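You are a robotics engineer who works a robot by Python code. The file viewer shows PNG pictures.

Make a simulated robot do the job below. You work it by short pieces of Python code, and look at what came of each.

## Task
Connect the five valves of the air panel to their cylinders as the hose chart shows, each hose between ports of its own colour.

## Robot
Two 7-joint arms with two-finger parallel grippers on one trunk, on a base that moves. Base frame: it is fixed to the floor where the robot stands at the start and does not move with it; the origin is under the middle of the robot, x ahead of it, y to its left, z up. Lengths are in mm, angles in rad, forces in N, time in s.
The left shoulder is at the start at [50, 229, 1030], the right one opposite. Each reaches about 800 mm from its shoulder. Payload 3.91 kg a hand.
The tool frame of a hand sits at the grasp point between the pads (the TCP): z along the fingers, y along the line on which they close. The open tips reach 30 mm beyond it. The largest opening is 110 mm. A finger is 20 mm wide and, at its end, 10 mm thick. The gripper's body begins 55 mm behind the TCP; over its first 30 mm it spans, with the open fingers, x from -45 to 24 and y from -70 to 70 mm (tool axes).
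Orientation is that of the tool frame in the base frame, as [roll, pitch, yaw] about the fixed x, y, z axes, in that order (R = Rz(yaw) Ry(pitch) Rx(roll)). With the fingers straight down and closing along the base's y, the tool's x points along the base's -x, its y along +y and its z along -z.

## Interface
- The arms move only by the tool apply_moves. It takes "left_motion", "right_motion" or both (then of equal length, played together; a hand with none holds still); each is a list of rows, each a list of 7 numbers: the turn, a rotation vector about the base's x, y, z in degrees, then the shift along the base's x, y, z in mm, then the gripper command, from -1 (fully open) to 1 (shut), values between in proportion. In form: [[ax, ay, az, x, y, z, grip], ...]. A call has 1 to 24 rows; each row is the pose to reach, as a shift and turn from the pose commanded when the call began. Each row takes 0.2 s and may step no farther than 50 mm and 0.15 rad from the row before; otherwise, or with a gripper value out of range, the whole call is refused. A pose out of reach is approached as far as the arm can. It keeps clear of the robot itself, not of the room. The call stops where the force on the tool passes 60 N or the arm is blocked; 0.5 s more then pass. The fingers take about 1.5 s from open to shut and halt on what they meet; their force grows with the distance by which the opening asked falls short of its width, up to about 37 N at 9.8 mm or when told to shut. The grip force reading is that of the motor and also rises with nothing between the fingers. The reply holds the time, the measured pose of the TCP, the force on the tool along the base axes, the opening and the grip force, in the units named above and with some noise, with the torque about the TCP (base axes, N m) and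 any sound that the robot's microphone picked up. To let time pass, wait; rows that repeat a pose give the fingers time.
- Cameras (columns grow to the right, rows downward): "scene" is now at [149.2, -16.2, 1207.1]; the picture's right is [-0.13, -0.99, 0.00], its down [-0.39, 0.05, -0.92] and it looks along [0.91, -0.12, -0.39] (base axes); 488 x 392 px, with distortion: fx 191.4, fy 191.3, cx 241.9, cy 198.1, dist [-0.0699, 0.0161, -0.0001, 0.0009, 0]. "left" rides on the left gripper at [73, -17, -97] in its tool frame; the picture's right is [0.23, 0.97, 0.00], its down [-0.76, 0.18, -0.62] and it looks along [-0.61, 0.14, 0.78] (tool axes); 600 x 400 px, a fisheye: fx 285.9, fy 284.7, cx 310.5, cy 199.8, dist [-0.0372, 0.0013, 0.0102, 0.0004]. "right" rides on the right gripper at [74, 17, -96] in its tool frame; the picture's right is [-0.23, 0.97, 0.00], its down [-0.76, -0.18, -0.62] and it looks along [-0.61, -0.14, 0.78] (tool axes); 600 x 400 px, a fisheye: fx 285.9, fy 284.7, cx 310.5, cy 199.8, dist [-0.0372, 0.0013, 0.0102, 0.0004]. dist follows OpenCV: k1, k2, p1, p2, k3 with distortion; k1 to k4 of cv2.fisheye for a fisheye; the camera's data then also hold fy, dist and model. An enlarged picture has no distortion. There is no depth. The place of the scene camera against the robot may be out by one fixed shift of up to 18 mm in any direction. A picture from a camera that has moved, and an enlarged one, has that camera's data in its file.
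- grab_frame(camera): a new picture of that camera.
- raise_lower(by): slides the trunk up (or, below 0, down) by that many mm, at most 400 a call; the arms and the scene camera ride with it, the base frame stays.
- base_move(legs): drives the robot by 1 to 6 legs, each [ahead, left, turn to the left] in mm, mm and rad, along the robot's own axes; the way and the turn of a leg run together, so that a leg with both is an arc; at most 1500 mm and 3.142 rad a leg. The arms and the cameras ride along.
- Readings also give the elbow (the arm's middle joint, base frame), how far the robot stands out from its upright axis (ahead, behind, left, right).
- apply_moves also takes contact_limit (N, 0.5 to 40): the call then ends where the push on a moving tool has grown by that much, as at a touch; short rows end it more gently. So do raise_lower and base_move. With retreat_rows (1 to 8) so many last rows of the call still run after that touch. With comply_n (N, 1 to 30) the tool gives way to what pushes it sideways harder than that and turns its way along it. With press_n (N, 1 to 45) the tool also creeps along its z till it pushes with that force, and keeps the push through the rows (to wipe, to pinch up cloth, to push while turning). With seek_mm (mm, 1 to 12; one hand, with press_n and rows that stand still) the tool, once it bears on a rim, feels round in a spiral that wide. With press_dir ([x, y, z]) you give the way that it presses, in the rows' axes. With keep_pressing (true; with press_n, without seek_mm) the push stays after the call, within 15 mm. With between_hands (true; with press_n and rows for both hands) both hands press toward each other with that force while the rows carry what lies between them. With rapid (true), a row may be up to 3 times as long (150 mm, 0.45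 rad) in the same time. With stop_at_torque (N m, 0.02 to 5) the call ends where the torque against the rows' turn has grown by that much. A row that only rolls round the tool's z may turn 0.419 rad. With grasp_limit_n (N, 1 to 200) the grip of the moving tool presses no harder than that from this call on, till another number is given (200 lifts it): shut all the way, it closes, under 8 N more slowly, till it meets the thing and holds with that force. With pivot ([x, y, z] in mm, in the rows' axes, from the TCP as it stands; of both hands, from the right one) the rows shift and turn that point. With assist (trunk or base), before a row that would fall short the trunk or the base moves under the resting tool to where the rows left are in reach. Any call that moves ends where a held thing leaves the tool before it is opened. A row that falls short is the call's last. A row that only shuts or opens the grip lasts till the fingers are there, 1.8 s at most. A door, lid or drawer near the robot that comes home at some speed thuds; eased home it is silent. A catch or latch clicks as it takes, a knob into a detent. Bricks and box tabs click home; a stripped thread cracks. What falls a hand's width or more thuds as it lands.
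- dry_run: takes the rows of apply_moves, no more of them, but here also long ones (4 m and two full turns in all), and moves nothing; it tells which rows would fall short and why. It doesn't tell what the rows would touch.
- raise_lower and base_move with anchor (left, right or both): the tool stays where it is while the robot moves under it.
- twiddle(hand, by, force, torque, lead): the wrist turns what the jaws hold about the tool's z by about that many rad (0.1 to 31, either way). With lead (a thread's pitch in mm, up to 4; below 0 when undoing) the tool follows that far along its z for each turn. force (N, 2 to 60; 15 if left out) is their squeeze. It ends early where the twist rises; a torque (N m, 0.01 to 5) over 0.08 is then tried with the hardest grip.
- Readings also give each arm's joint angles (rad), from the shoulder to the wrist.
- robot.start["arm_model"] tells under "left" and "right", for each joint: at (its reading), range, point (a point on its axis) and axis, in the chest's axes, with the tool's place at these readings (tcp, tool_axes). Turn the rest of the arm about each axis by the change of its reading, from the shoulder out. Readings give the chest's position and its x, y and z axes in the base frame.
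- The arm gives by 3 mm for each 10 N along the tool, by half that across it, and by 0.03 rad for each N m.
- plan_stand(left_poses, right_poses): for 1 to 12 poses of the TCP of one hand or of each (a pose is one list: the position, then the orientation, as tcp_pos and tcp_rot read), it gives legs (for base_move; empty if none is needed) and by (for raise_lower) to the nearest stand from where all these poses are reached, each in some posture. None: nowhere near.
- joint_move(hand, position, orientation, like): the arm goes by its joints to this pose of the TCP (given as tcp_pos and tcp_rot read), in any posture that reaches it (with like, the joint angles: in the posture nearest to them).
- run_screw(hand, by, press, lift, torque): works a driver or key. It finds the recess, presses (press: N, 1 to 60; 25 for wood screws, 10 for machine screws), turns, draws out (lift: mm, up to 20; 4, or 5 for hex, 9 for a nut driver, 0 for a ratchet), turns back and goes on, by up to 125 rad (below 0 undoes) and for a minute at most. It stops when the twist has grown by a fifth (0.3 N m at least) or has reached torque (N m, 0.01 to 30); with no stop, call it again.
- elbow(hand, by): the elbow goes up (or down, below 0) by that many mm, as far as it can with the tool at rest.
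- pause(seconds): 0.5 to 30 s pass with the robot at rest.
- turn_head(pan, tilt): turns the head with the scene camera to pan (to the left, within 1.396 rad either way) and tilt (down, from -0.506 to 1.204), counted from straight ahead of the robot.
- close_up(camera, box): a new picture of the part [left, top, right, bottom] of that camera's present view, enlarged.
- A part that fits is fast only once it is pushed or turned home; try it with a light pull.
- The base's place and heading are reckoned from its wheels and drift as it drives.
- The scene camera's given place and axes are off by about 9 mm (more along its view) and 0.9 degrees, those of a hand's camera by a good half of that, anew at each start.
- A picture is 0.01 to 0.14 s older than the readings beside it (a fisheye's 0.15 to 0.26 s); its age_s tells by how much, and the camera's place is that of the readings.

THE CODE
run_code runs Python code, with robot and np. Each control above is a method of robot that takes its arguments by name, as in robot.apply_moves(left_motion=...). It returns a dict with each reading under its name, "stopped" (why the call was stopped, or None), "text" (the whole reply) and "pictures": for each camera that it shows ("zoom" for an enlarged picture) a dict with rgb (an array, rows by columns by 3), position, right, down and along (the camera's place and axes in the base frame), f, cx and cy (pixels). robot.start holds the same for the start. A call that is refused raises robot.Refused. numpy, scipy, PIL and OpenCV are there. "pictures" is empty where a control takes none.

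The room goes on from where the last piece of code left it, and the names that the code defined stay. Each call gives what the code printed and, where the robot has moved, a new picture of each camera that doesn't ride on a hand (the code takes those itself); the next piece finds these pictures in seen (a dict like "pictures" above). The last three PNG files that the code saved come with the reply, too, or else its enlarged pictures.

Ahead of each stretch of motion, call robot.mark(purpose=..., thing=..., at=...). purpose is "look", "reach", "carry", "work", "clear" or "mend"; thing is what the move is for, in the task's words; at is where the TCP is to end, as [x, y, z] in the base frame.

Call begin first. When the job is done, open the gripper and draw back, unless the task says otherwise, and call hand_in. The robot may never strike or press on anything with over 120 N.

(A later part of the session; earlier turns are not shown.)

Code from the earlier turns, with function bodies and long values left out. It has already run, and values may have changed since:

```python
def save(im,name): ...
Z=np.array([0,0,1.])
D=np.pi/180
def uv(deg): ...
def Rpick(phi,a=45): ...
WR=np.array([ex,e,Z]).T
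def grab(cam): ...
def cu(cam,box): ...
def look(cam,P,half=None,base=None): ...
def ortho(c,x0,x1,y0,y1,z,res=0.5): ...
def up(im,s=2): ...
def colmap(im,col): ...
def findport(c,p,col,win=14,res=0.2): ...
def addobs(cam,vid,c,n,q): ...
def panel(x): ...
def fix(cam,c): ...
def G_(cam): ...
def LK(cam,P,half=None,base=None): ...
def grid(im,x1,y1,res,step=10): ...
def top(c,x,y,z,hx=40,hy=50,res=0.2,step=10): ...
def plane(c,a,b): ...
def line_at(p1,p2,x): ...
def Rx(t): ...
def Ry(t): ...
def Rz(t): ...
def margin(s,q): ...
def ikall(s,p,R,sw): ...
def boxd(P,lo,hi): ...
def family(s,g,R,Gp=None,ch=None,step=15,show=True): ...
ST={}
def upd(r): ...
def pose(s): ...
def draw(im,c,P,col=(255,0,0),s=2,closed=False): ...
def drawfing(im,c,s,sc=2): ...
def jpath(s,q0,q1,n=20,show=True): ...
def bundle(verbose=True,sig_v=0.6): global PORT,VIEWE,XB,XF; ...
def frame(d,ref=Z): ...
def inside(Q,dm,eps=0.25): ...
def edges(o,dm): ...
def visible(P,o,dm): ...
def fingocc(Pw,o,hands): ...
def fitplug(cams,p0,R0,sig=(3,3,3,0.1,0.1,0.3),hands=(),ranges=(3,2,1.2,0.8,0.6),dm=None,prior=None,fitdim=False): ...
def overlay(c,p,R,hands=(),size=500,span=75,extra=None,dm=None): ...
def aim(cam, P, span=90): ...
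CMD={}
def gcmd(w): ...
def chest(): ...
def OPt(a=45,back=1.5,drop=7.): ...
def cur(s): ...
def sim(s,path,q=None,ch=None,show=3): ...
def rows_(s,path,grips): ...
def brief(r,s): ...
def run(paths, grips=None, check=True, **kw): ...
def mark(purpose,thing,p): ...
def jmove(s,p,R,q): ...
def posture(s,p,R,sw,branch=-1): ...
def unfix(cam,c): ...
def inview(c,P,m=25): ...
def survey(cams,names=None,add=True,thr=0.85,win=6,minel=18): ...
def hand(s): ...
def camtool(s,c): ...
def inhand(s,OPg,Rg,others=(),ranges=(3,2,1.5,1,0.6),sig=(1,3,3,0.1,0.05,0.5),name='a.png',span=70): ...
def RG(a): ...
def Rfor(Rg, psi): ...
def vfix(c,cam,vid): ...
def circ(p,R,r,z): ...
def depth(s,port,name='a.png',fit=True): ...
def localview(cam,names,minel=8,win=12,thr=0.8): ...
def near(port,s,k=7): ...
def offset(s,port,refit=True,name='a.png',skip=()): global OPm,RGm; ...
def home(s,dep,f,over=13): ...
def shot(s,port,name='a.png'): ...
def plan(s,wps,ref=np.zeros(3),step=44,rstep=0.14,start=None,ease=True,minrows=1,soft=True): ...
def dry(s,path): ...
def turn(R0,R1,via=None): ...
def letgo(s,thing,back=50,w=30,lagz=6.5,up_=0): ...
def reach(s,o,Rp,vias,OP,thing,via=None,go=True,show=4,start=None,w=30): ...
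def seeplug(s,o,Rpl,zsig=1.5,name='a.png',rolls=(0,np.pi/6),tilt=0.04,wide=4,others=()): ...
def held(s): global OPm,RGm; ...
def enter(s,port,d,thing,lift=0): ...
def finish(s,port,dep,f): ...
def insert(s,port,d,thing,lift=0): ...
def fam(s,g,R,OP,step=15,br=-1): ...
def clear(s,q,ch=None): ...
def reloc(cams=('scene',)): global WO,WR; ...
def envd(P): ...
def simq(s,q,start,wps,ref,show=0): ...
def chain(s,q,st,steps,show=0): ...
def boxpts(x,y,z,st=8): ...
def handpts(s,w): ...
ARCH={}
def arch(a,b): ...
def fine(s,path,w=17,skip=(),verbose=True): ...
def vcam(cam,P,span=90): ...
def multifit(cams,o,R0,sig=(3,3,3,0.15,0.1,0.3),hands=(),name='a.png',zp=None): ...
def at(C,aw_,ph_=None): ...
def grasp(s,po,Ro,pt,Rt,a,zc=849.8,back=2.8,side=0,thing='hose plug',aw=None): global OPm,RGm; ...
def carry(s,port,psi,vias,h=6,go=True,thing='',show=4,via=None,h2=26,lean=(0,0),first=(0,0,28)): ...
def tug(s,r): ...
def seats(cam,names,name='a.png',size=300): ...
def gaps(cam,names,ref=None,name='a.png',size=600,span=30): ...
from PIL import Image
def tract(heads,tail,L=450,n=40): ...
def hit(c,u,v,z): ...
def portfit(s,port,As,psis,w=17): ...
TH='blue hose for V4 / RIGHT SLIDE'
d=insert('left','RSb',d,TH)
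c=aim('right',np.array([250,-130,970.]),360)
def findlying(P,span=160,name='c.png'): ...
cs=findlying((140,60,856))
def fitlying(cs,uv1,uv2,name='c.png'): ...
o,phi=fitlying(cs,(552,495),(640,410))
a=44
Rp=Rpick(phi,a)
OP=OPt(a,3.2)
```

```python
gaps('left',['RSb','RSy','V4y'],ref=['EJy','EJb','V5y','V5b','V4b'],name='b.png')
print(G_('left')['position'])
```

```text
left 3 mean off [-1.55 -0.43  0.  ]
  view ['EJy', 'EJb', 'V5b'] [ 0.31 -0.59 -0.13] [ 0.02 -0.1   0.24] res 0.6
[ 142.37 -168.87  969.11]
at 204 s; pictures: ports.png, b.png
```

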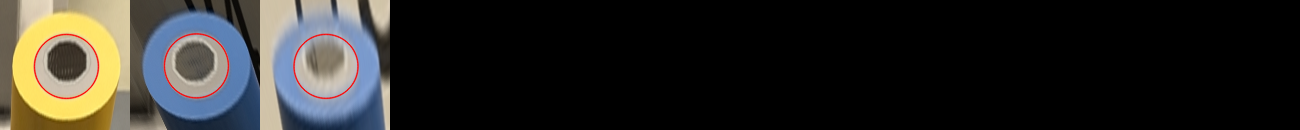

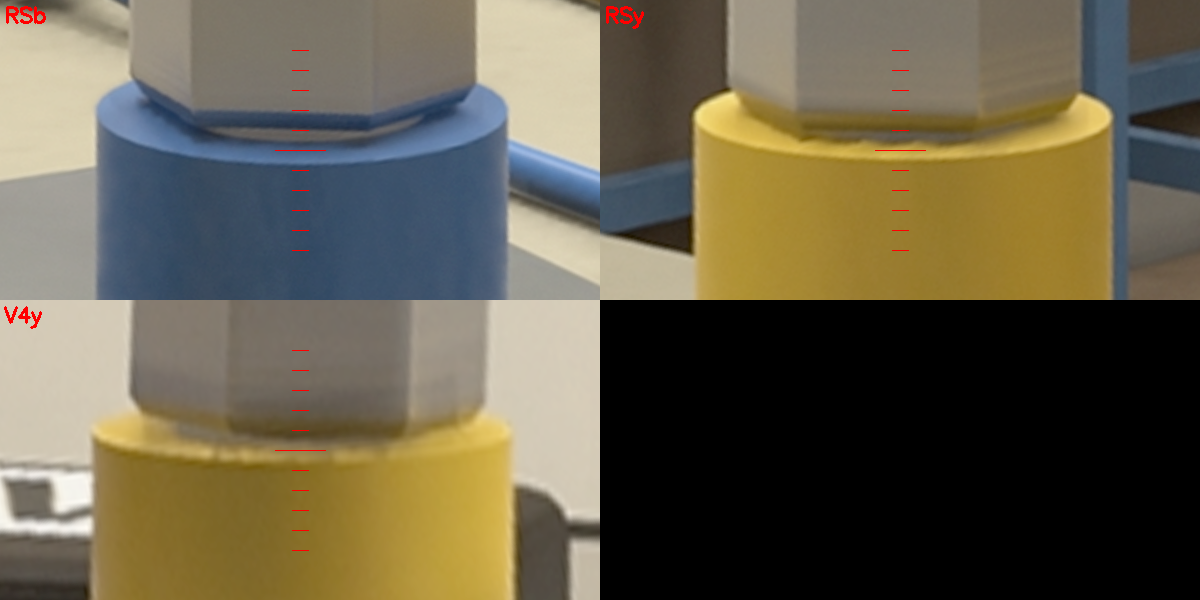

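```python
def tug(s,r):
    f=(np.array(r[s+'_wrist_force'])@WR)[2];pc,Rc=cur(s);lag=camtool(s,G_(s))[0][2]-pc[2] if CMD.get(s) else f*0.5
    r=run({s:[(pc+Z*z,Rc) for z in [lag*0.7,lag+2.8,lag+2.8]]},check=False);CMD[s]=(pc+Z*(lag+2.8),Rc);return r
phi=134;Rp=Rpick(phi,a)
r=reach('left',o,Rp,[((228,-235,1000),.12),((180,-185,1020),.45),((145,-55,965),.88)],OP,TH,show=0)
import time;time.sleep(0.3)
po,Ro,pt,Rt=seeplug('left',o,frame(uv(phi)),zsig=2)
```

```text
rows 16 clear {'table': 75, 'rail': 254, 'wall': 321, 'chart': 282, 'panel': 39, 'self': 32} err 0.1
DRY every row is in reach
left t 207.8 tcp [146.5   3.8 911.3] F [ 0.8 -0.1 -0.4] w 29.7 gf 0.1 q [ 1.26  0.03 -1.94  1.25  1.75 -1.8   0.49] el [ 156.  165. 1181.] ch [-190.1  -45.5 1279.4] stop None
  >> left joints allow a turn about the tool's z of: [3.491, -2.618]
   err [-0.4 -2.4 -0.4] [ 0.04  0.13 -0.13]
  cost 0.0375 [115] [111.28  43.73 855.5 ] phi 135.1 dz 0.033 roll -3
at 208 s; pictures: scene, a.png
```

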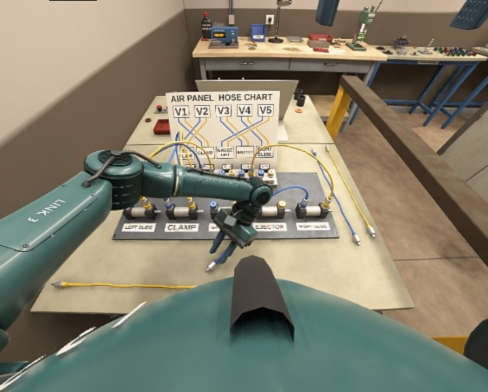

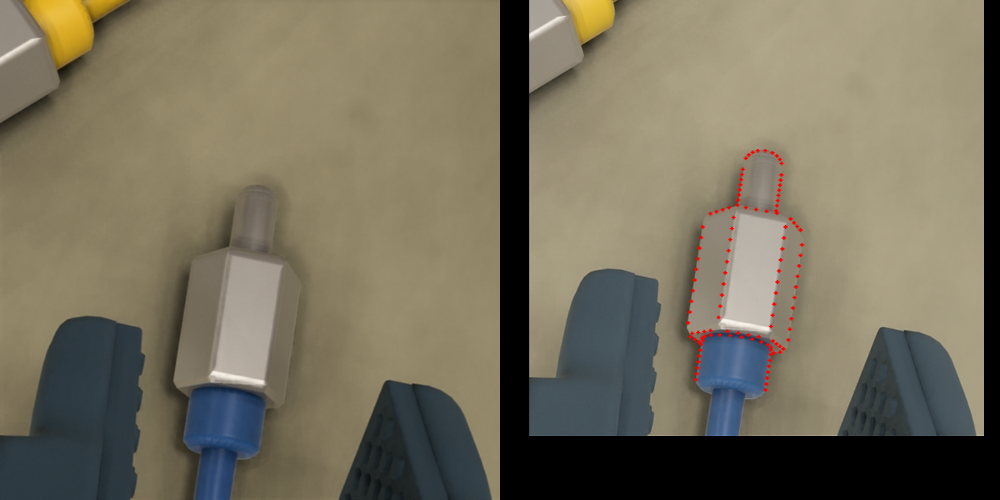

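```python
r=grasp('left',po,Ro,pt,Rt,44,back=3.2,thing=TH)
assert 16<ST['left_gripper_width']<18
vias=[((180,-10,975),.45),((320,-50,1000),.92)]
carry('left','V4b',-30,vias,h=7,go=False,thing=TH,show=0)
```

```text
shift [-13.81  18.14 -32.55] turn [ 0.09 -0.02  1.26]
left t 209.2 tcp [134.7  23.9 879.5] F [-0.  -0.2  0.1] w 29.7 gf 0.1 q [ 1.21  0.08 -1.97  1.27  1.7  -1.74  0.5 ] el [ 153.  182. 1164.] ch [-190.1  -45.2 1279.4] stop None
  >> left joints allow a turn about the tool's z of: [3.491, -2.443]
   err [ 1.5 -0.4  0.4] [-0.15 -0.01 -0.4 ]
left t 210.1 tcp [134.6  23.8 879.6] F [0.6 0.2 0.7] w 16.6 gf 36.9 q [ 1.21  0.08 -1.97  1.27  1.7  -1.74  0.5 ] el [ 153.  182. 1164.] ch [-190.2  -45.3 1279.4] stop None
  >> left joints allow a turn about the tool's z of: [3.491, -2.443]
   err [ 1.4 -0.6  0.5] [-0.15 -0.01 -0.4 ]
  held [ 6.5  -0.32 36.86] [ 0.72 -0.01  0.69] cost 0.052 axis over corner 6.5
rows 17 clear {'table': 70, 'rail': 392, 'wall': 190, 'chart': 163, 'panel': 41, 'self': 53} err 0.1
   fine {'fing-port': (6, 'V3y', 17), 'fing-block': (23, '', 17), 'fing-hose': (15, 'V4y', 14), 'body-hose': (23, 'V2y', 17), 'cam-port': (17, 'GLb', 17)}
DRY every row is in reach
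at 210 s; pictures: scene, a.png
```

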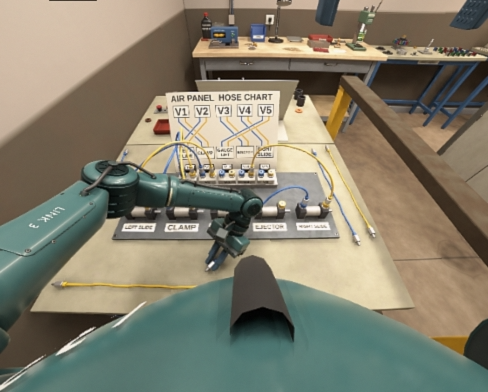

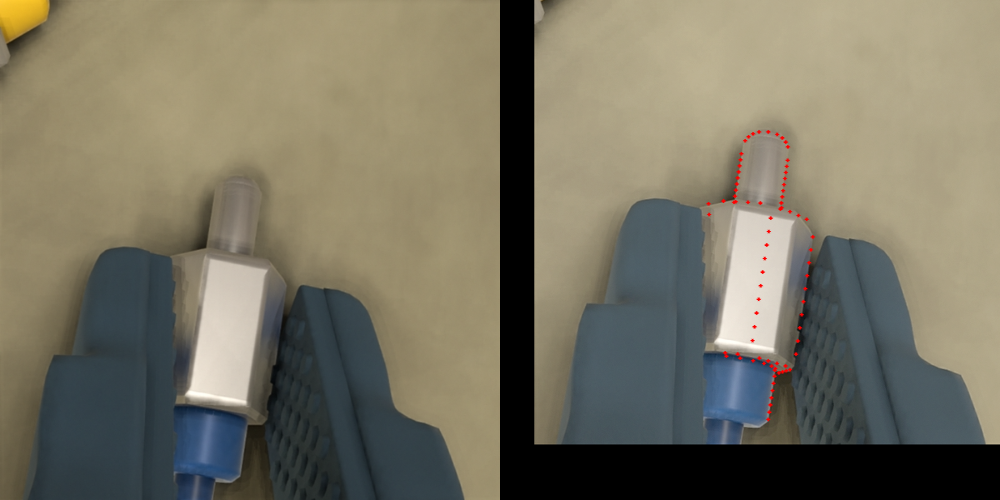

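```python
r=carry('left','V4b',-30,vias,h=7,thing=TH,show=0)
time.sleep(0.3)
d=offset('left','V4b')
```

```text
rows 17 clear {'table': 70, 'rail': 392, 'wall': 190, 'chart': 163, 'panel': 41, 'self': 53} err 0.1
   fine {'fing-port': (6, 'V3y', 17), 'fing-block': (23, '', 17), 'fing-hose': (15, 'V4y', 14), 'body-hose': (23, 'V2y', 17), 'cam-port': (17, 'GLb', 17)}
left t 213.7 tcp [419.1 -45.8 975.5] F [-0.  -0.2  0.1] w 16.6 gf 36.8 q [ 1.32  0.35 -1.75  1.38  0.7  -0.68  0.98] el [ 153.  265. 1197.] ch [-190.6  -46.  1277.7] stop None
  >> left joints allow a turn about the tool's z of: [5.061, -3.316]
   err [0.1 0.5 0.5] [ 0.22 -0.14  0.12]
left 5 mean off [-2.65  1.33  0.  ]
  view ['V4b', 'V3y', 'V3b', 'V5b', 'V5y'] [-0.15 -0.26  1.24] [-0.02 -0.02  0.11] res 0.9
  in hand [ 6.63 -0.26 36.94] [ 0.74 -0.01  0.67] cost 0.05
  tip - port [0.52 0.06 8.68] dir [-0.03  0.01 -1.  ]
at 214 s; pictures: scene, ports.png, a.png
```

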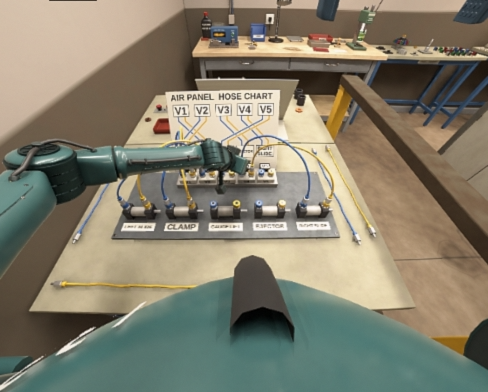

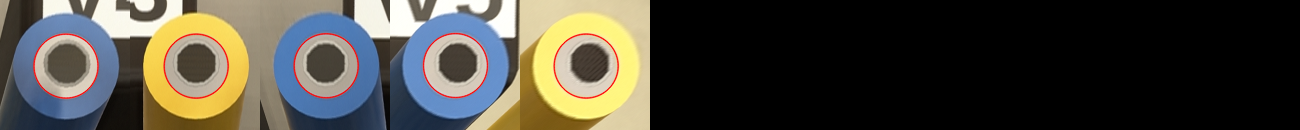

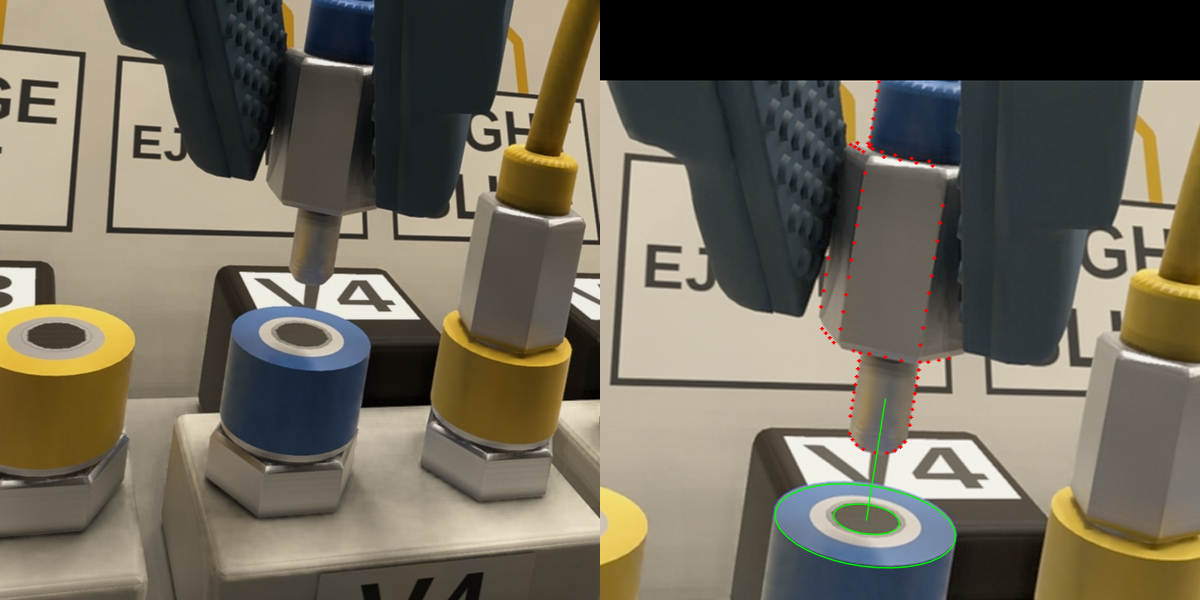

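```python
d=insert('left','V4b',d,TH)
```

```text
left t 215.3 tcp [419.3 -47.2 964.5] F [-0.7  1.3  3.3] w 16.6 gf 37.1 q [ 1.29  0.35 -1.74  1.36  0.67 -0.66  0.99] el [ 153.  266. 1191.] ch [-191.2  -46.  1277.7] stop None
  >> left joints allow a turn about the tool's z of: [5.061, -3.316]
   err [ 0.8 -0.8  3.6] [ 0.16 -0.24  0.01]
entered 1.3 F [-0.7  1.3  3.3]
left 4 mean off [ 1.55 -1.47  0.  ]
  view ['V3y', 'V3b', 'V5b', 'V5y'] [ 0.65  0.04 -0.82] [0.04 0.01 0.08] res 0.6
  in hand [ 7.4  -0.46 36.3 ] [ 0.77 -0.02  0.63] cost 0.066
  tip - port [-1.09  0.58 -3.53] dir [-0.07  0.03 -1.  ]
left t 217.0 tcp [419.6 -47.5 954. ] F [-3.8  5.  18.9] w 16.5 gf 37.0 q [ 1.26  0.34 -1.75  1.34  0.6  -0.63  1.04] el [ 151.  261. 1185.] ch [-192.3  -44.9 1278. ] stop None
  >> left joints allow a turn about the tool's z of: [5.061, -3.142]
  >> heard: snap
   err [ 1.1 -1.1 15. ] [-0.19 -1.62  0.25]
left t 217.6 tcp [419.4 -47.6 956. ] F [ 3.6 -2.4 -5.3] w 16.5 gf 37.3 q [ 1.28  0.34 -1.76  1.35  0.65 -0.65  1.01] el [ 152.  262. 1187.] ch [-189.5  -45.5 1277.1] stop None
  >> left joints allow a turn about the tool's z of: [5.061, -3.316]
   err [ 0.9 -1.2 -1.8] [ 0.16 -0.17  0.14]
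SEATED V4b
at 218 s; pictures: scene, ports.png, a.png
```

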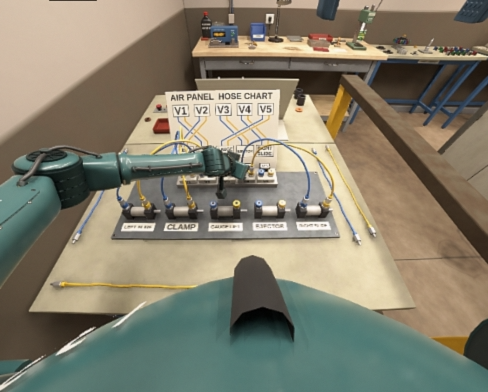

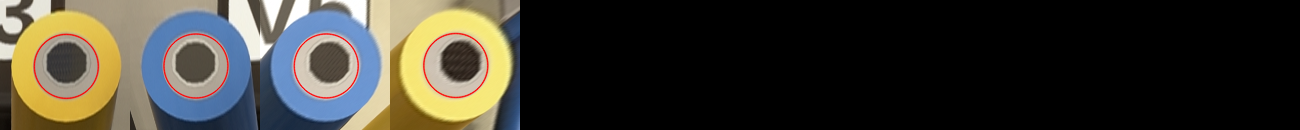

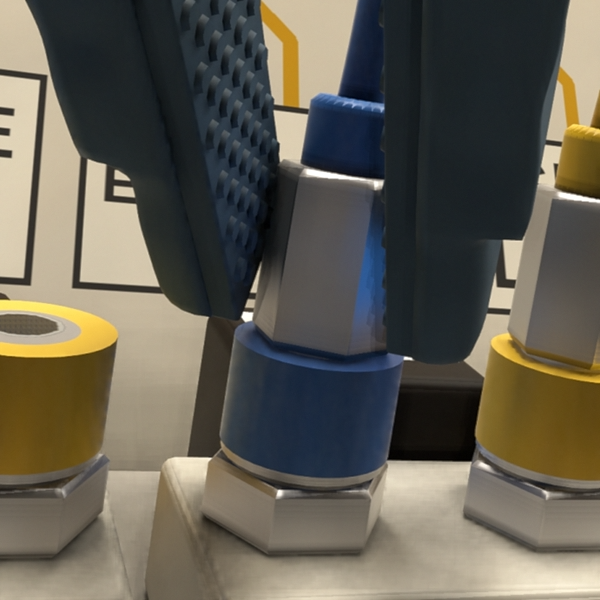

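```python
ARCH['V4b']=arch('V4b','RSb')
r=letgo('left',TH,back=45,lagz=2,w=24)
time.sleep(0.3)
gaps('left',['V4b','V4y'],ref=['V3y','V3b','V5y','V5b'],name='b.png')
TH='yellow hose for V3 / EJECTOR'
o=np.array([62,12,856.]);phi=270
portfit('left','EJy',(30,35,40),(-60,-45,-30,-15))
portfit('left','V3y',(40,45),(-30,-20,-10,0))
for a in(30,40):
    Rp=Rpick(phi,a);OP=OPt(a,3.2)
    reach('left',o,Rp,[((290,-15,1010),.15),((150,20,975),.65)],OP,TH,show=3,go=False)
c=aim('right',o,200);save(up(c['rgb'][::-1,::-1].copy(),1),'c.png')
```

```text
left t 219.1 tcp [390.8 -30.3 990.1] F [0.5 0.1 0. ] w 23.8 gf 0.1 q [ 1.32  0.46 -1.73  1.57  0.64 -0.75  1.04] el [ 141.  297. 1201.] ch [-190.6  -46.8 1277.4] stop None
  >> left joints allow a turn about the tool's z of: [5.061, -3.142]
   err [ 0.3 -0.1  3.1] [ 0.23 -0.28  0.32]
left 4 mean off [ 6.43 -3.88  0.  ]
  view ['V3y', 'V3b', 'V5y', 'V5b'] [ 3.76 -1.53 -4.81] [-0.03  0.02  0.09] res 0.8
30 -60 {}
30 -45 {}
30 -30 {}
30 -15 {}
35 -60 {}
35 -45 {}
35 -30 {}
35 -15 {}
40 -60 {}
40 -45 {}
40 -30 {}
40 -15 {}
40 -30 {'fing-port': (6, 'V4b'), 'body-hose': (4, 'V1y'), 'cam-port': (6, 'GLb')}
40 -20 {'fing-port': (5, 'V4b'), 'cam-port': (6, 'GLb')}
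40 -10 {'fing-port': (6, 'V4b'), 'cam-port': (8, 'GLy')}
40 0 {'fing-port': (3, 'V4b'), 'fing-hose': (11, 'V4b'), 'cam-port': (6, 'GLy')}
45 -30 {'fing-port': (6, 'V4b'), 'body-hose': (1, 'V1y')}
45 -20 {'fing-port': (5, 'V4b'), 'body-hose': (9, 'V2y')}
45 -10 {'fing-port': (6, 'V4b'), 'fing-hose': (14, 'V4b')}
45 0 {'fing-port': (2, 'V4b'), 'fing-hose': (10, 'V4b')}
2 [ 298.  -10. 1039.] [ 1.35  0.59 -1.63  1.98  0.7  -1.09  1.34] [ 121.  339. 1217.] 0.0
5 [ 233.    9. 1040.] [ 1.29  0.66 -1.55  2.17  0.82 -1.29  1.71] [ 107.  356. 1205.] 0.0
8 [ 190.   27. 1026.] [ 1.19  0.72 -1.47  2.25  0.93 -1.34  2.03] [  88.  373. 1188.] 0.0
11 [ 149.   39. 1005.] [ 1.06  0.81 -1.41  2.31  1.01 -1.31  2.34] [  61.  393. 1169.] 0.0
14 [103.  48. 967.] [ 0.88  0.91 -1.4   2.34  1.01 -1.17  2.63] [  20.  415. 1149.] 0.0
17 [ 65.  53. 922.] [ 0.68  0.99 -1.41  2.31  0.95 -0.96  2.82] [ -21.  431. 1134.] 0.0
19 [ 62.  53. 918.] [ 0.66  1.   -1.41  2.31  0.95 -0.94  2.84] [ -24.  432. 1133.] 0.0
rows 20 clear {'table': 98, 'rail': 444, 'wall': 65, 'chart': 219, 'panel': 73, 'self': 37} err 0.0
2 [ 295.   -9. 1040.] [ 1.35  0.61 -1.63  1.99  0.73 -1.07  1.33] [ 119.  343. 1219.] 0.0
5 [ 230.   11. 1041.] [ 1.29  0.7  -1.54  2.17  0.88 -1.22  1.67] [ 100.  366. 1208.] 0.0
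8 [ 189.   28. 1026.] [ 1.19  0.79 -1.47  2.24  1.01 -1.22  1.97] [  77.  387. 1193.] 0.0
11 [ 149.   42. 1005.] [ 1.06  0.9  -1.42  2.29  1.11 -1.13  2.24] [  43.  412. 1178.] 0.0
14 [103.  53. 966.] [ 0.87  1.02 -1.42  2.32  1.12 -0.93  2.47] [  -2.  436. 1164.] 0.0
17 [ 65.  60. 917.] [ 0.66  1.09 -1.46  2.26  1.12 -0.68  2.61] [ -40.  448. 1153.] 0.0
19 [ 62.  60. 914.] [ 0.65  1.1  -1.46  2.26  1.12 -0.66  2.62] [ -42.  449. 1152.] 0.0
rows 20 clear {'table': 82, 'rail': 445, 'wall': 48, 'chart': 219, 'panel': 73, 'self': 42} err 0.0
at 219 s; pictures: scene, ports.png, b.png, c.png
```

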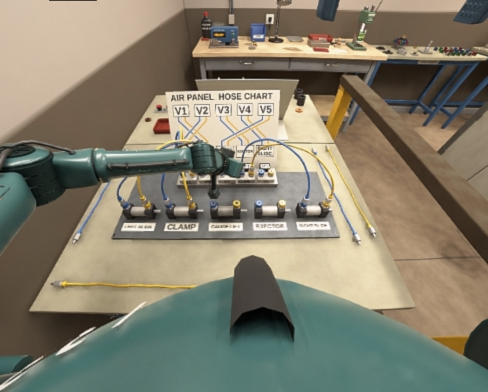

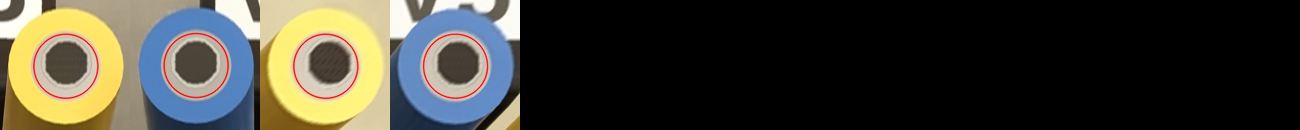

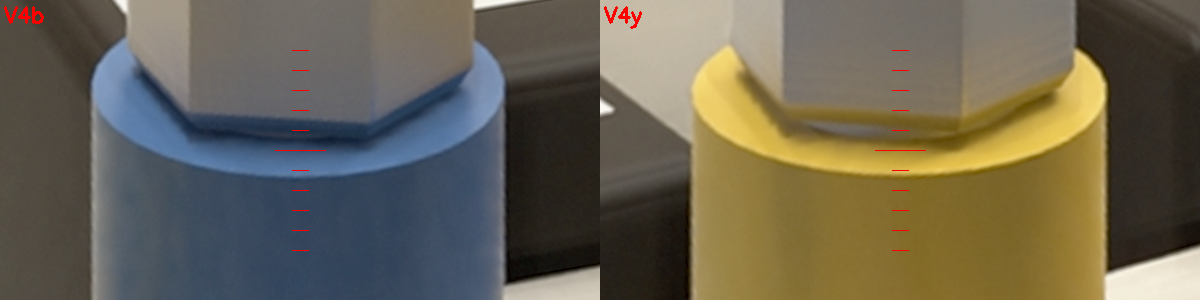

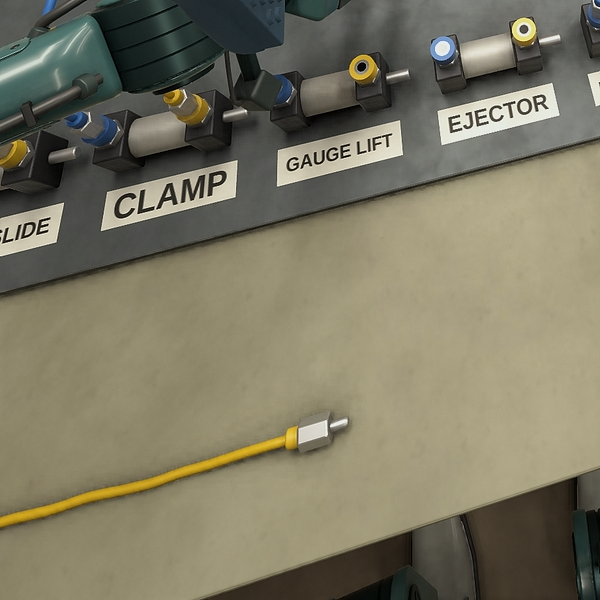

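```python
p4,R4=multifit([aim('right',o,80)],o,frame(uv(270)),zp=(856,1,.03),name='c.png')
a=35;Rp=Rpick(phi,a);OP=OPt(a,3.2);o=np.array([p4[0],p4[1],856.]) if np.linalg.norm(p4-o)<10 else o
vv=[((290,-20,1010),.12),((150,0,975),.62)]
pc,Rc=cur('left');T_=turn(Rc,Rp);path=plan('left',[(np.array(p,float),T_(t)) for p,t in vv]+[(o-Rp[:,2]*28+Z*14,Rp)],OP,rstep=.147);fo=fine('left',path,30)
assert min(v[0] for k,v in fo.items() if 'port' in k)>4
r=reach('left',o,Rp,vv,OP,TH,show=0)
po,Ro,pt,Rt=seeplug('left',o,frame(uv(phi)),zsig=2)
```

```text
cost 0.0472 [107] [ 62.67  15.77 855.89] phi -90.9 dz -0.002
   fine {'body-hose': (24, 'V1y', 0)}
rows 20 clear {'table': 90, 'rail': 444, 'wall': 53, 'chart': 220, 'panel': 73, 'self': 41} err 0.0
DRY every row is in reach
left t 223.5 tcp [ 62.   60.1 917.5] F [-0.2 -1.1  1. ] w 30.0 gf 0.1 q [ 0.65  1.08 -1.44  2.3   1.02 -0.78  2.75] el [ -30.  447. 1152.] ch [-190.6  -46.8 1277.7] stop None
  >> left joints allow a turn about the tool's z of: [6.283, -0.349]
   err [-0.7 -0.4  1.3] [ 0.05 -0.07 -0.34]
  cost 0.0383 [116] [ 61.09  13.79 855.84] phi -90.8 dz 0.005 roll -3
at 223 s; pictures: scene, c.png, a.png
```

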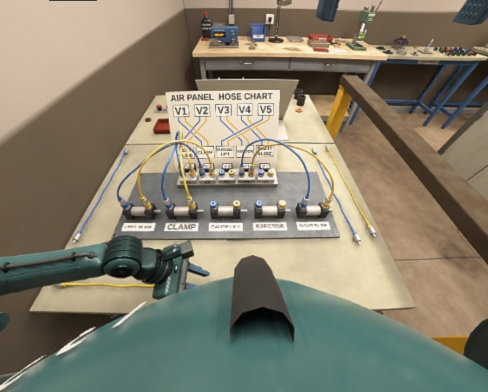

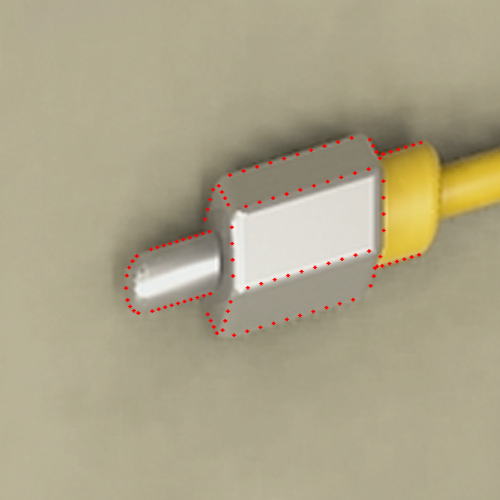

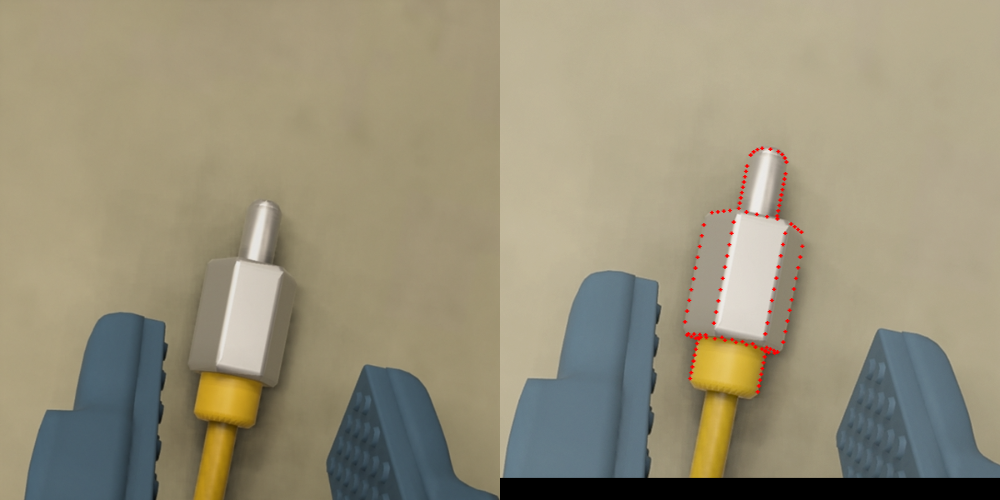

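```python
r=grasp('left',po,Ro,pt,Rt,35,back=3.2,thing=TH)
assert 16<ST['left_gripper_width']<18
vias=[((120,-70,960),.3),((215,-160,995),.78)]
carry('left','EJy',-30,vias,h=7,go=False,thing=TH,show=3,first=(3,-6,28))
```

```text
shift [ -1.91 -16.18 -37.55] turn [-0.14  0.08 -0.33]
left t 224.8 tcp [ 60.3  43.6 880.4] F [-2.   1.4  2.3] w 30.0 gf 0.0 q [ 0.59  0.98 -1.46  2.2   0.93 -0.75  2.75] el [ -24.  427. 1123.] ch [-190.8  -46.7 1277.7] stop None
  >> left joints allow a turn about the tool's z of: [6.283, -1.222]
   err [-0.5 -0.6  1.7] [ 0.19 -0.05 -0.08]
left t 226.0 tcp [ 62.2  43.  880.2] F [ 0.6 -0.6 -0.5] w 17.1 gf 36.7 q [ 0.59  0.98 -1.46  2.19  0.93 -0.75  2.75] el [ -22.  427. 1122.] ch [-190.6  -46.8 1277.7] stop None
  >> left joints allow a turn about the tool's z of: [6.283, -1.222]
   err [ 1.5 -1.3  1.4] [ 0.19 -0.05 -0.08]
  held [10.21 -0.05 35.92] [0.82 0.   0.57] cost 0.036 axis over corner 6.7
2 [ 84.   4. 954.] [ 0.8   0.8  -1.44  2.33  0.87 -1.12  2.75] [  27.  391. 1120.] 0.0
5 [124. -55. 994.] [ 1.02  0.5  -1.49  2.24  0.82 -1.37  2.61] [ 101.  312. 1132.] 0.0
8 [ 152.  -97. 1015.] [ 1.18  0.3  -1.58  2.14  0.73 -1.46  2.39] [ 138.  254. 1162.] 0.0
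11 [ 181. -132. 1027.] [ 1.31  0.16 -1.7   2.03  0.61 -1.44  2.14] [ 157.  213. 1194.] 0.0
14 [ 233. -161. 1023.] [ 1.4   0.09 -1.84  1.87  0.47 -1.26  1.86] [ 165.  191. 1221.] 0.0
17 [ 272. -173.  981.] [ 1.38  0.05 -1.99  1.69  0.24 -1.06  1.72] [ 163.  179. 1211.] 0.0
19 [ 272. -173.  974.] [ 1.37  0.04 -2.01  1.67  0.22 -1.05  1.73] [ 162.  178. 1207.] 0.0
rows 20 clear {'table': 80, 'rail': 302, 'wall': 71, 'chart': 298, 'panel': 69, 'self': 37} err 0.1
   fine {}
DRY every row is in reach
at 226 s; pictures: scene, a.png
```

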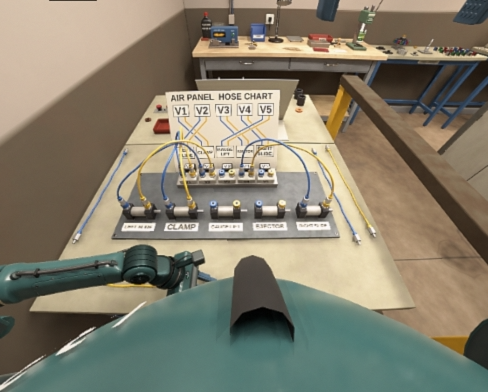

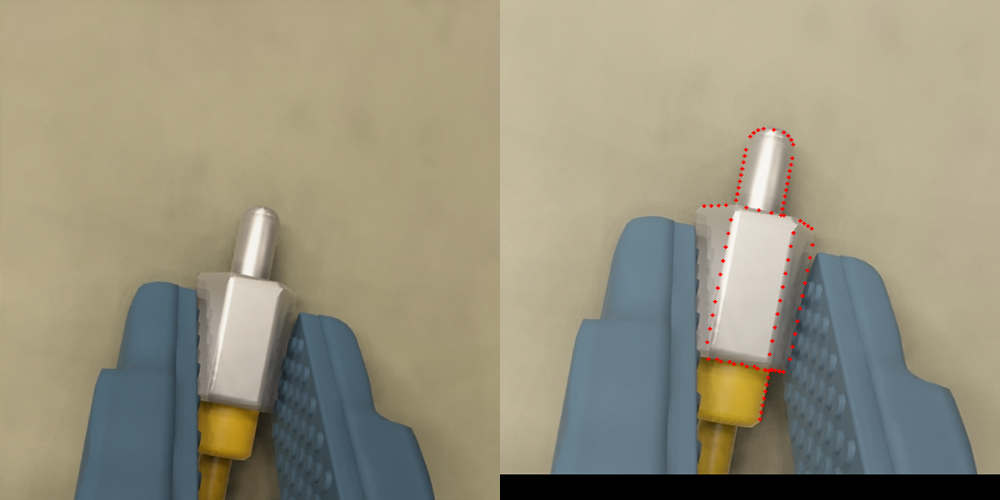

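```python
r=carry('left','EJy',-33,vias,h=7,thing=TH,show=0,first=(3,-6,28))
d=offset('left','EJy')
```

```text
rows 20 clear {'table': 80, 'rail': 307, 'wall': 70, 'chart': 294, 'panel': 68, 'self': 37} err 0.1
   fine {}
left t 230.2 tcp [ 274.1 -171.6  973.7] F [-0.1  0.7  0. ] w 17.1 gf 36.7 q [ 1.36  0.09 -2.    1.69  0.2  -1.01  1.71] el [ 167.  184. 1205.] ch [-190.6  -46.6 1277.6] stop None
  >> left joints allow a turn about the tool's z of: [5.411, -2.618]
   err [1.4 0.  0.1] [-0.12 -0.34 -0.12]
left 2 mean off [-10.84   2.75   0.  ]
  view ['EJy', 'EJb'] [-0.56 -1.08  3.97] [-0.04 -0.02 -0.02] res 0.2
  in hand [10.46 -0.24 35.97] [ 0.83 -0.01  0.55] cost 0.042
  tip - port [ 0.55 -1.1  10.83] dir [-0.02  0.01 -1.  ]
at 230 s; pictures: scene, ports.png, a.png
```

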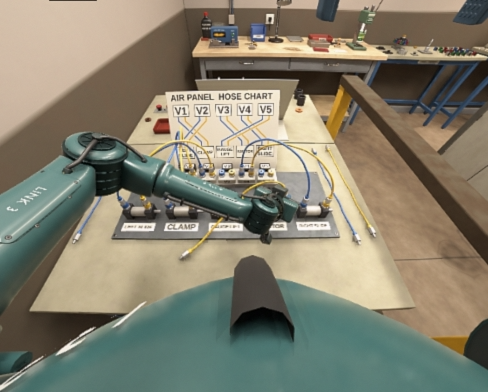

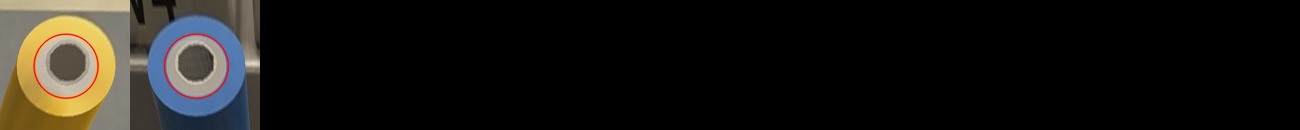

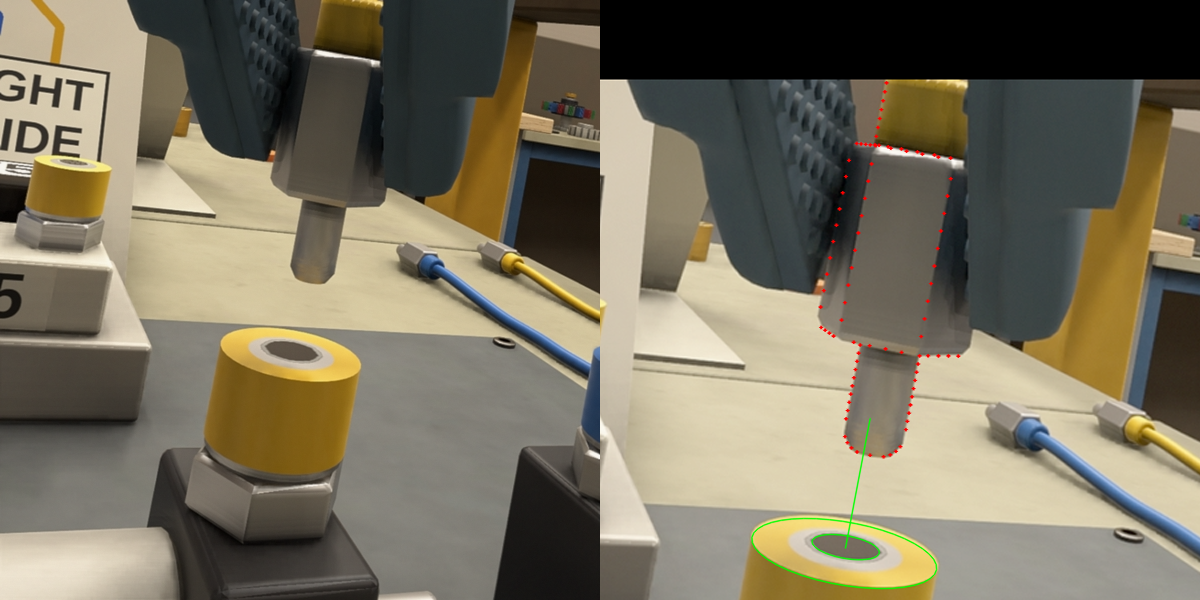

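```python
r=upd(robot.pause(seconds=0.5))
d=offset('left','EJy')
```

```text
left 3 mean off [1.49 0.28 0.  ]
  view ['EJy', 'EJb', 'V5y'] [ 0.   -1.52 -0.42] [ 0.03 -0.01  0.31] res 0.7
  in hand [10.48 -0.24 35.94] [ 0.84 -0.01  0.55] cost 0.038
  tip - port [ 1.37 -0.54  6.71] dir [-0.02  0.01 -1.  ]
at 231 s; pictures: scene, ports.png, a.png
```

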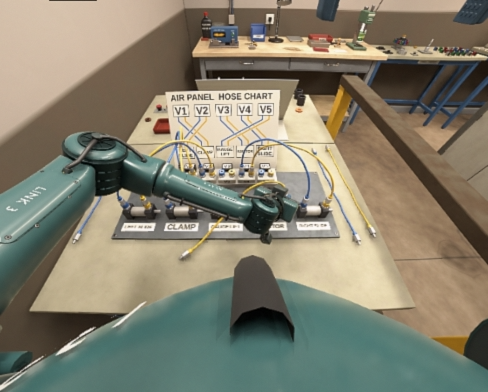

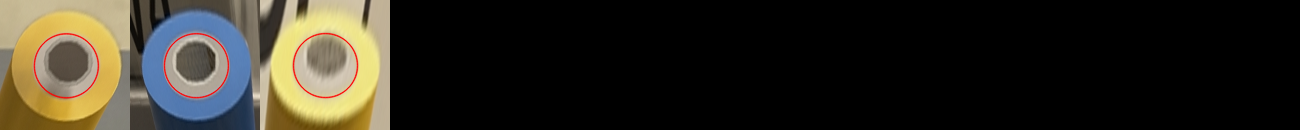

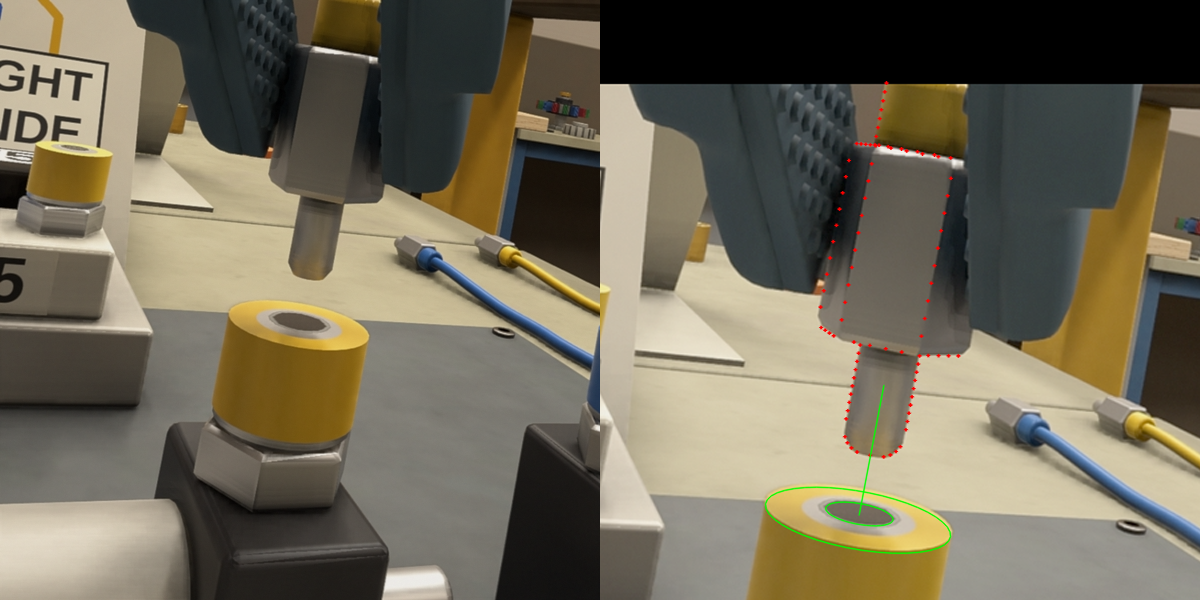

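```python
d=insert('left','EJy',d*[0.7,0.7,1],TH)
cs=findlying((140,140,856))
```

```text
left t 232.1 tcp [ 271.8 -171.2  963.7] F [-1.5  2.7  3.6] w 17.1 gf 36.3 q [ 1.34  0.09 -2.01  1.68  0.17 -1.01  1.71] el [ 161.  184. 1198.] ch [-190.8  -46.4 1277.6] stop None
  >> left joints allow a turn about the tool's z of: [5.411, -2.618]
   err [0.  0.  2.3] [-0.04 -0.52  0.17]
entered 3.0 F [-1.5  2.7  3.6]
left t 233.8 tcp [ 271.2 -171.2  952.5] F [-2.   5.5 24.6] w 17.1 gf 37.2 q [ 1.31  0.08 -2.03  1.65  0.1  -1.    1.75] el [ 163.  182. 1190.] ch [-192.2  -45.4 1278. ] stop None
  >> left joints allow a turn about the tool's z of: [5.411, -2.443]
  >> heard: snap
   err [-0.6  0.  13.3] [-0.67 -1.76  0.01]
left t 234.6 tcp [ 272.5 -172.1  954. ] F [ 2.6  0.7 -6.7] w 17.0 gf 36.8 q [ 1.32  0.08 -2.02  1.66  0.16 -1.    1.72] el [ 165.  182. 1194.] ch [-189.1  -45.7 1277.5] stop None
  >> left joints allow a turn about the tool's z of: [5.411, -2.443]
   err [ 0.7 -0.8 -1. ] [ 0.23 -0.29  0.14]
SEATED EJy
at 235 s; pictures: scene, a.png, c.png
```

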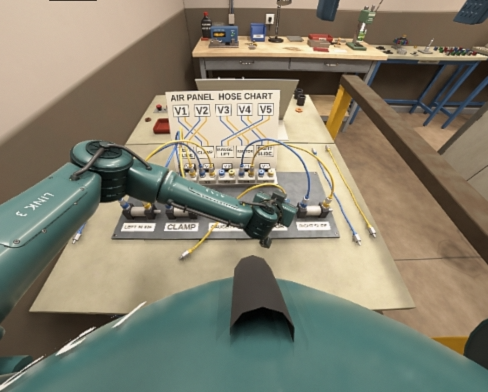

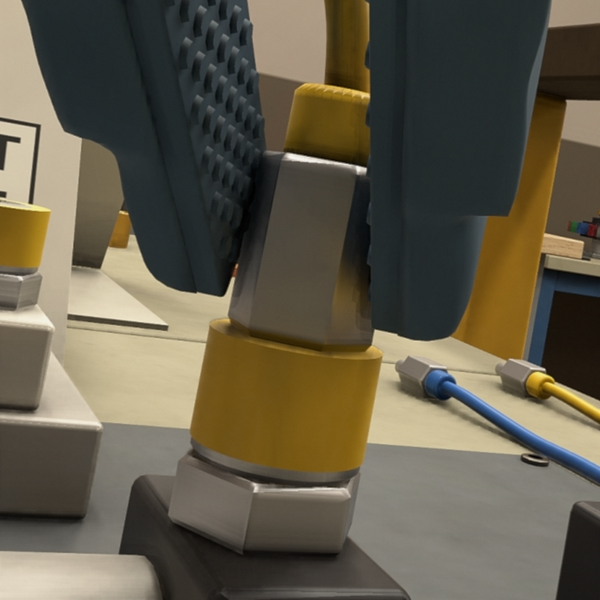

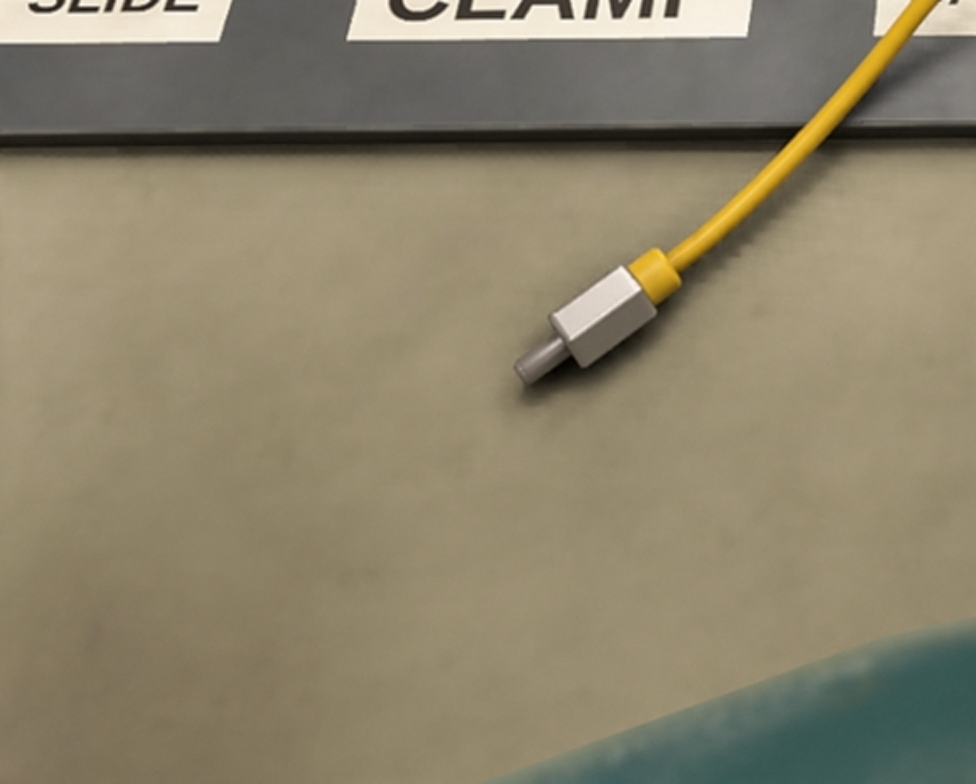

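```python
o,phi=fitlying(cs,(566,342),(660,272))
a=44;Rp=Rpick(phi,a);OP=OPt(a,3.2)
portfit('left','V3y',(44,),(-20,-15,-10))
assert 115<phi<135
r=letgo('left',TH,back=40,lagz=2,w=28)
gaps('left',['EJy','RSb'],ref=['EJb','V5y','V5b','V3y'],name='b.png')
vv=[((228,-162,1000),.12),((190,-105,1020),.45),((175,25,965),.88)]
pc,Rc=cur('left');T_=turn(Rc,Rp);path=plan('left',[(np.array(p,float),T_(t)) for p,t in vv]+[(o-Rp[:,2]*28+Z*14,Rp)],OP,rstep=.147);fo=fine('left',path+[(o-Rp@OP,Rp)],30)
reach('left',o,Rp,vv,OP,TH,show=3,go=False)
```

```text
cost 0.094 [137] [148.51 126.06 855.71] phi 129.7 dz -0.004
44 -20 {'fing-port': (5, 'V4b'), 'body-hose': (10, 'V2y')}
44 -15 {'fing-port': (6, 'V4b')}
44 -10 {'fing-port': (6, 'V4b'), 'fing-hose': (14, 'V4b')}
left t 236.1 tcp [ 242.4 -152.9  978.5] F [ 0.2 -0.3  0.1] w 27.7 gf 0.1 q [ 1.36  0.14 -2.01  1.84  0.17 -1.11  1.73] el [ 166.  200. 1205.] ch [-190.1  -46.1 1276.5] stop None
  >> left joints allow a turn about the tool's z of: [5.585, -2.618]
   err [-1.9  0.5  2.6] [ 0.27 -0.04 -0.  ]
left 1 mean off [10.75  3.16  0.  ]
  view ['EJb'] [-0.25 -2.8  -2.77] [-0.01  0.04 -0.04] res 0.1
   fine {'body-port': (19, 'CLy', 14), 'body-block': (15, '', 16)}
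2 [ 201. -146. 1043.] [ 1.62  0.1  -1.87  1.95  0.86 -1.17  1.44] [ 170.  194. 1286.] 0.0
5 [ 189. -107. 1058.] [ 1.71  0.11 -1.81  1.82  1.46 -1.29  1.02] [ 168.  197. 1316.] 0.0
8 [ 191.  -48. 1031.] [ 1.65  0.1  -1.86  1.6   1.77 -1.53  0.66] [ 170.  195. 1297.] 0.0
11 [188.  35. 967.] [ 1.52  0.12 -2.02  1.41  1.84 -1.71  0.4 ] [ 169.  201. 1251.] 0.0
14 [181.  86. 912.] [ 1.41  0.15 -2.12  1.33  1.79 -1.71  0.29] [ 163.  213. 1217.] 0.1
15 [181.  87. 912.] [ 1.41  0.15 -2.12  1.33  1.79 -1.71  0.29] [ 163.  213. 1217.] 0.0
rows 16 clear {'table': 75, 'rail': 323, 'wall': 284, 'chart': 258, 'panel': 16, 'self': 57} err 0.1
at 236 s; pictures: scene, c.png, ports.png, b.png
```

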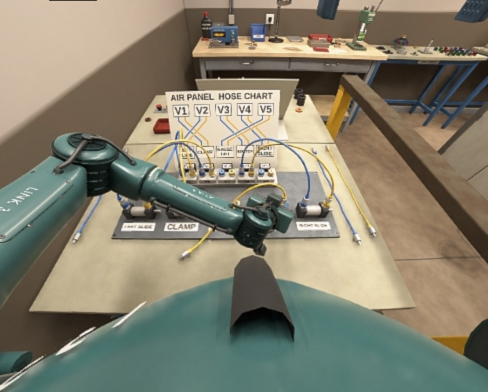

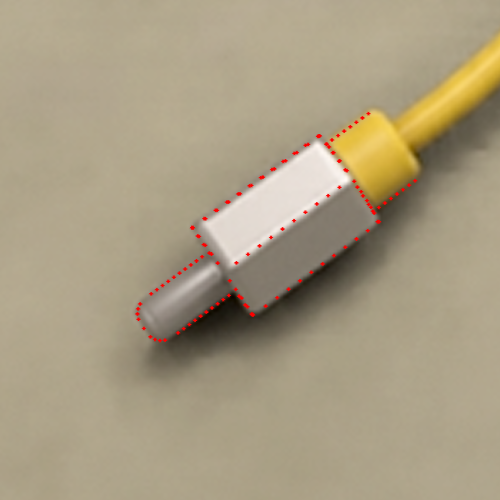

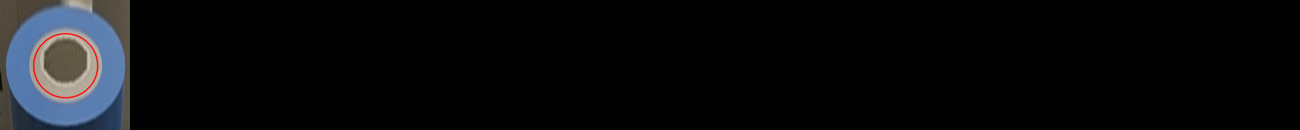

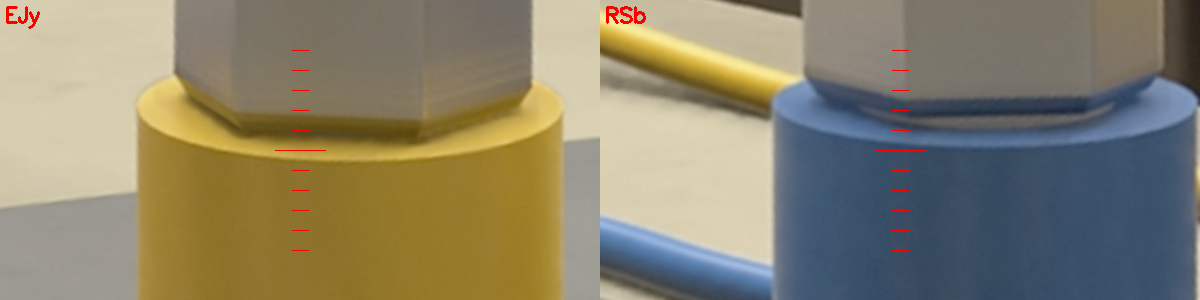

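```python
r=reach('left',o,Rp,vv,OP,TH,show=0)
po,Ro,pt,Rt=seeplug('left',o,frame(uv(phi)),zsig=2)
```

```text
rows 16 clear {'table': 75, 'rail': 323, 'wall': 284, 'chart': 258, 'panel': 16, 'self': 57} err 0.1
DRY every row is in reach
left t 239.4 tcp [181.2  86.3 912.1] F [ 1.4 -0.4  0.8] w 29.8 gf 0.1 q [ 1.37  0.19 -2.07  1.34  1.74 -1.73  0.31] el [ 166.  218. 1212.] ch [-189.8  -46.6 1281.6] stop None
  >> left joints allow a turn about the tool's z of: [3.316, -2.793]
   err [ 0.3 -0.8  0.4] [-0.23  0.11 -0.06]
  cost 0.0445 [117] [146.53 127.53 855.66] phi 130.2 dz 0.018 roll -3
at 239 s; pictures: scene, a.png
```

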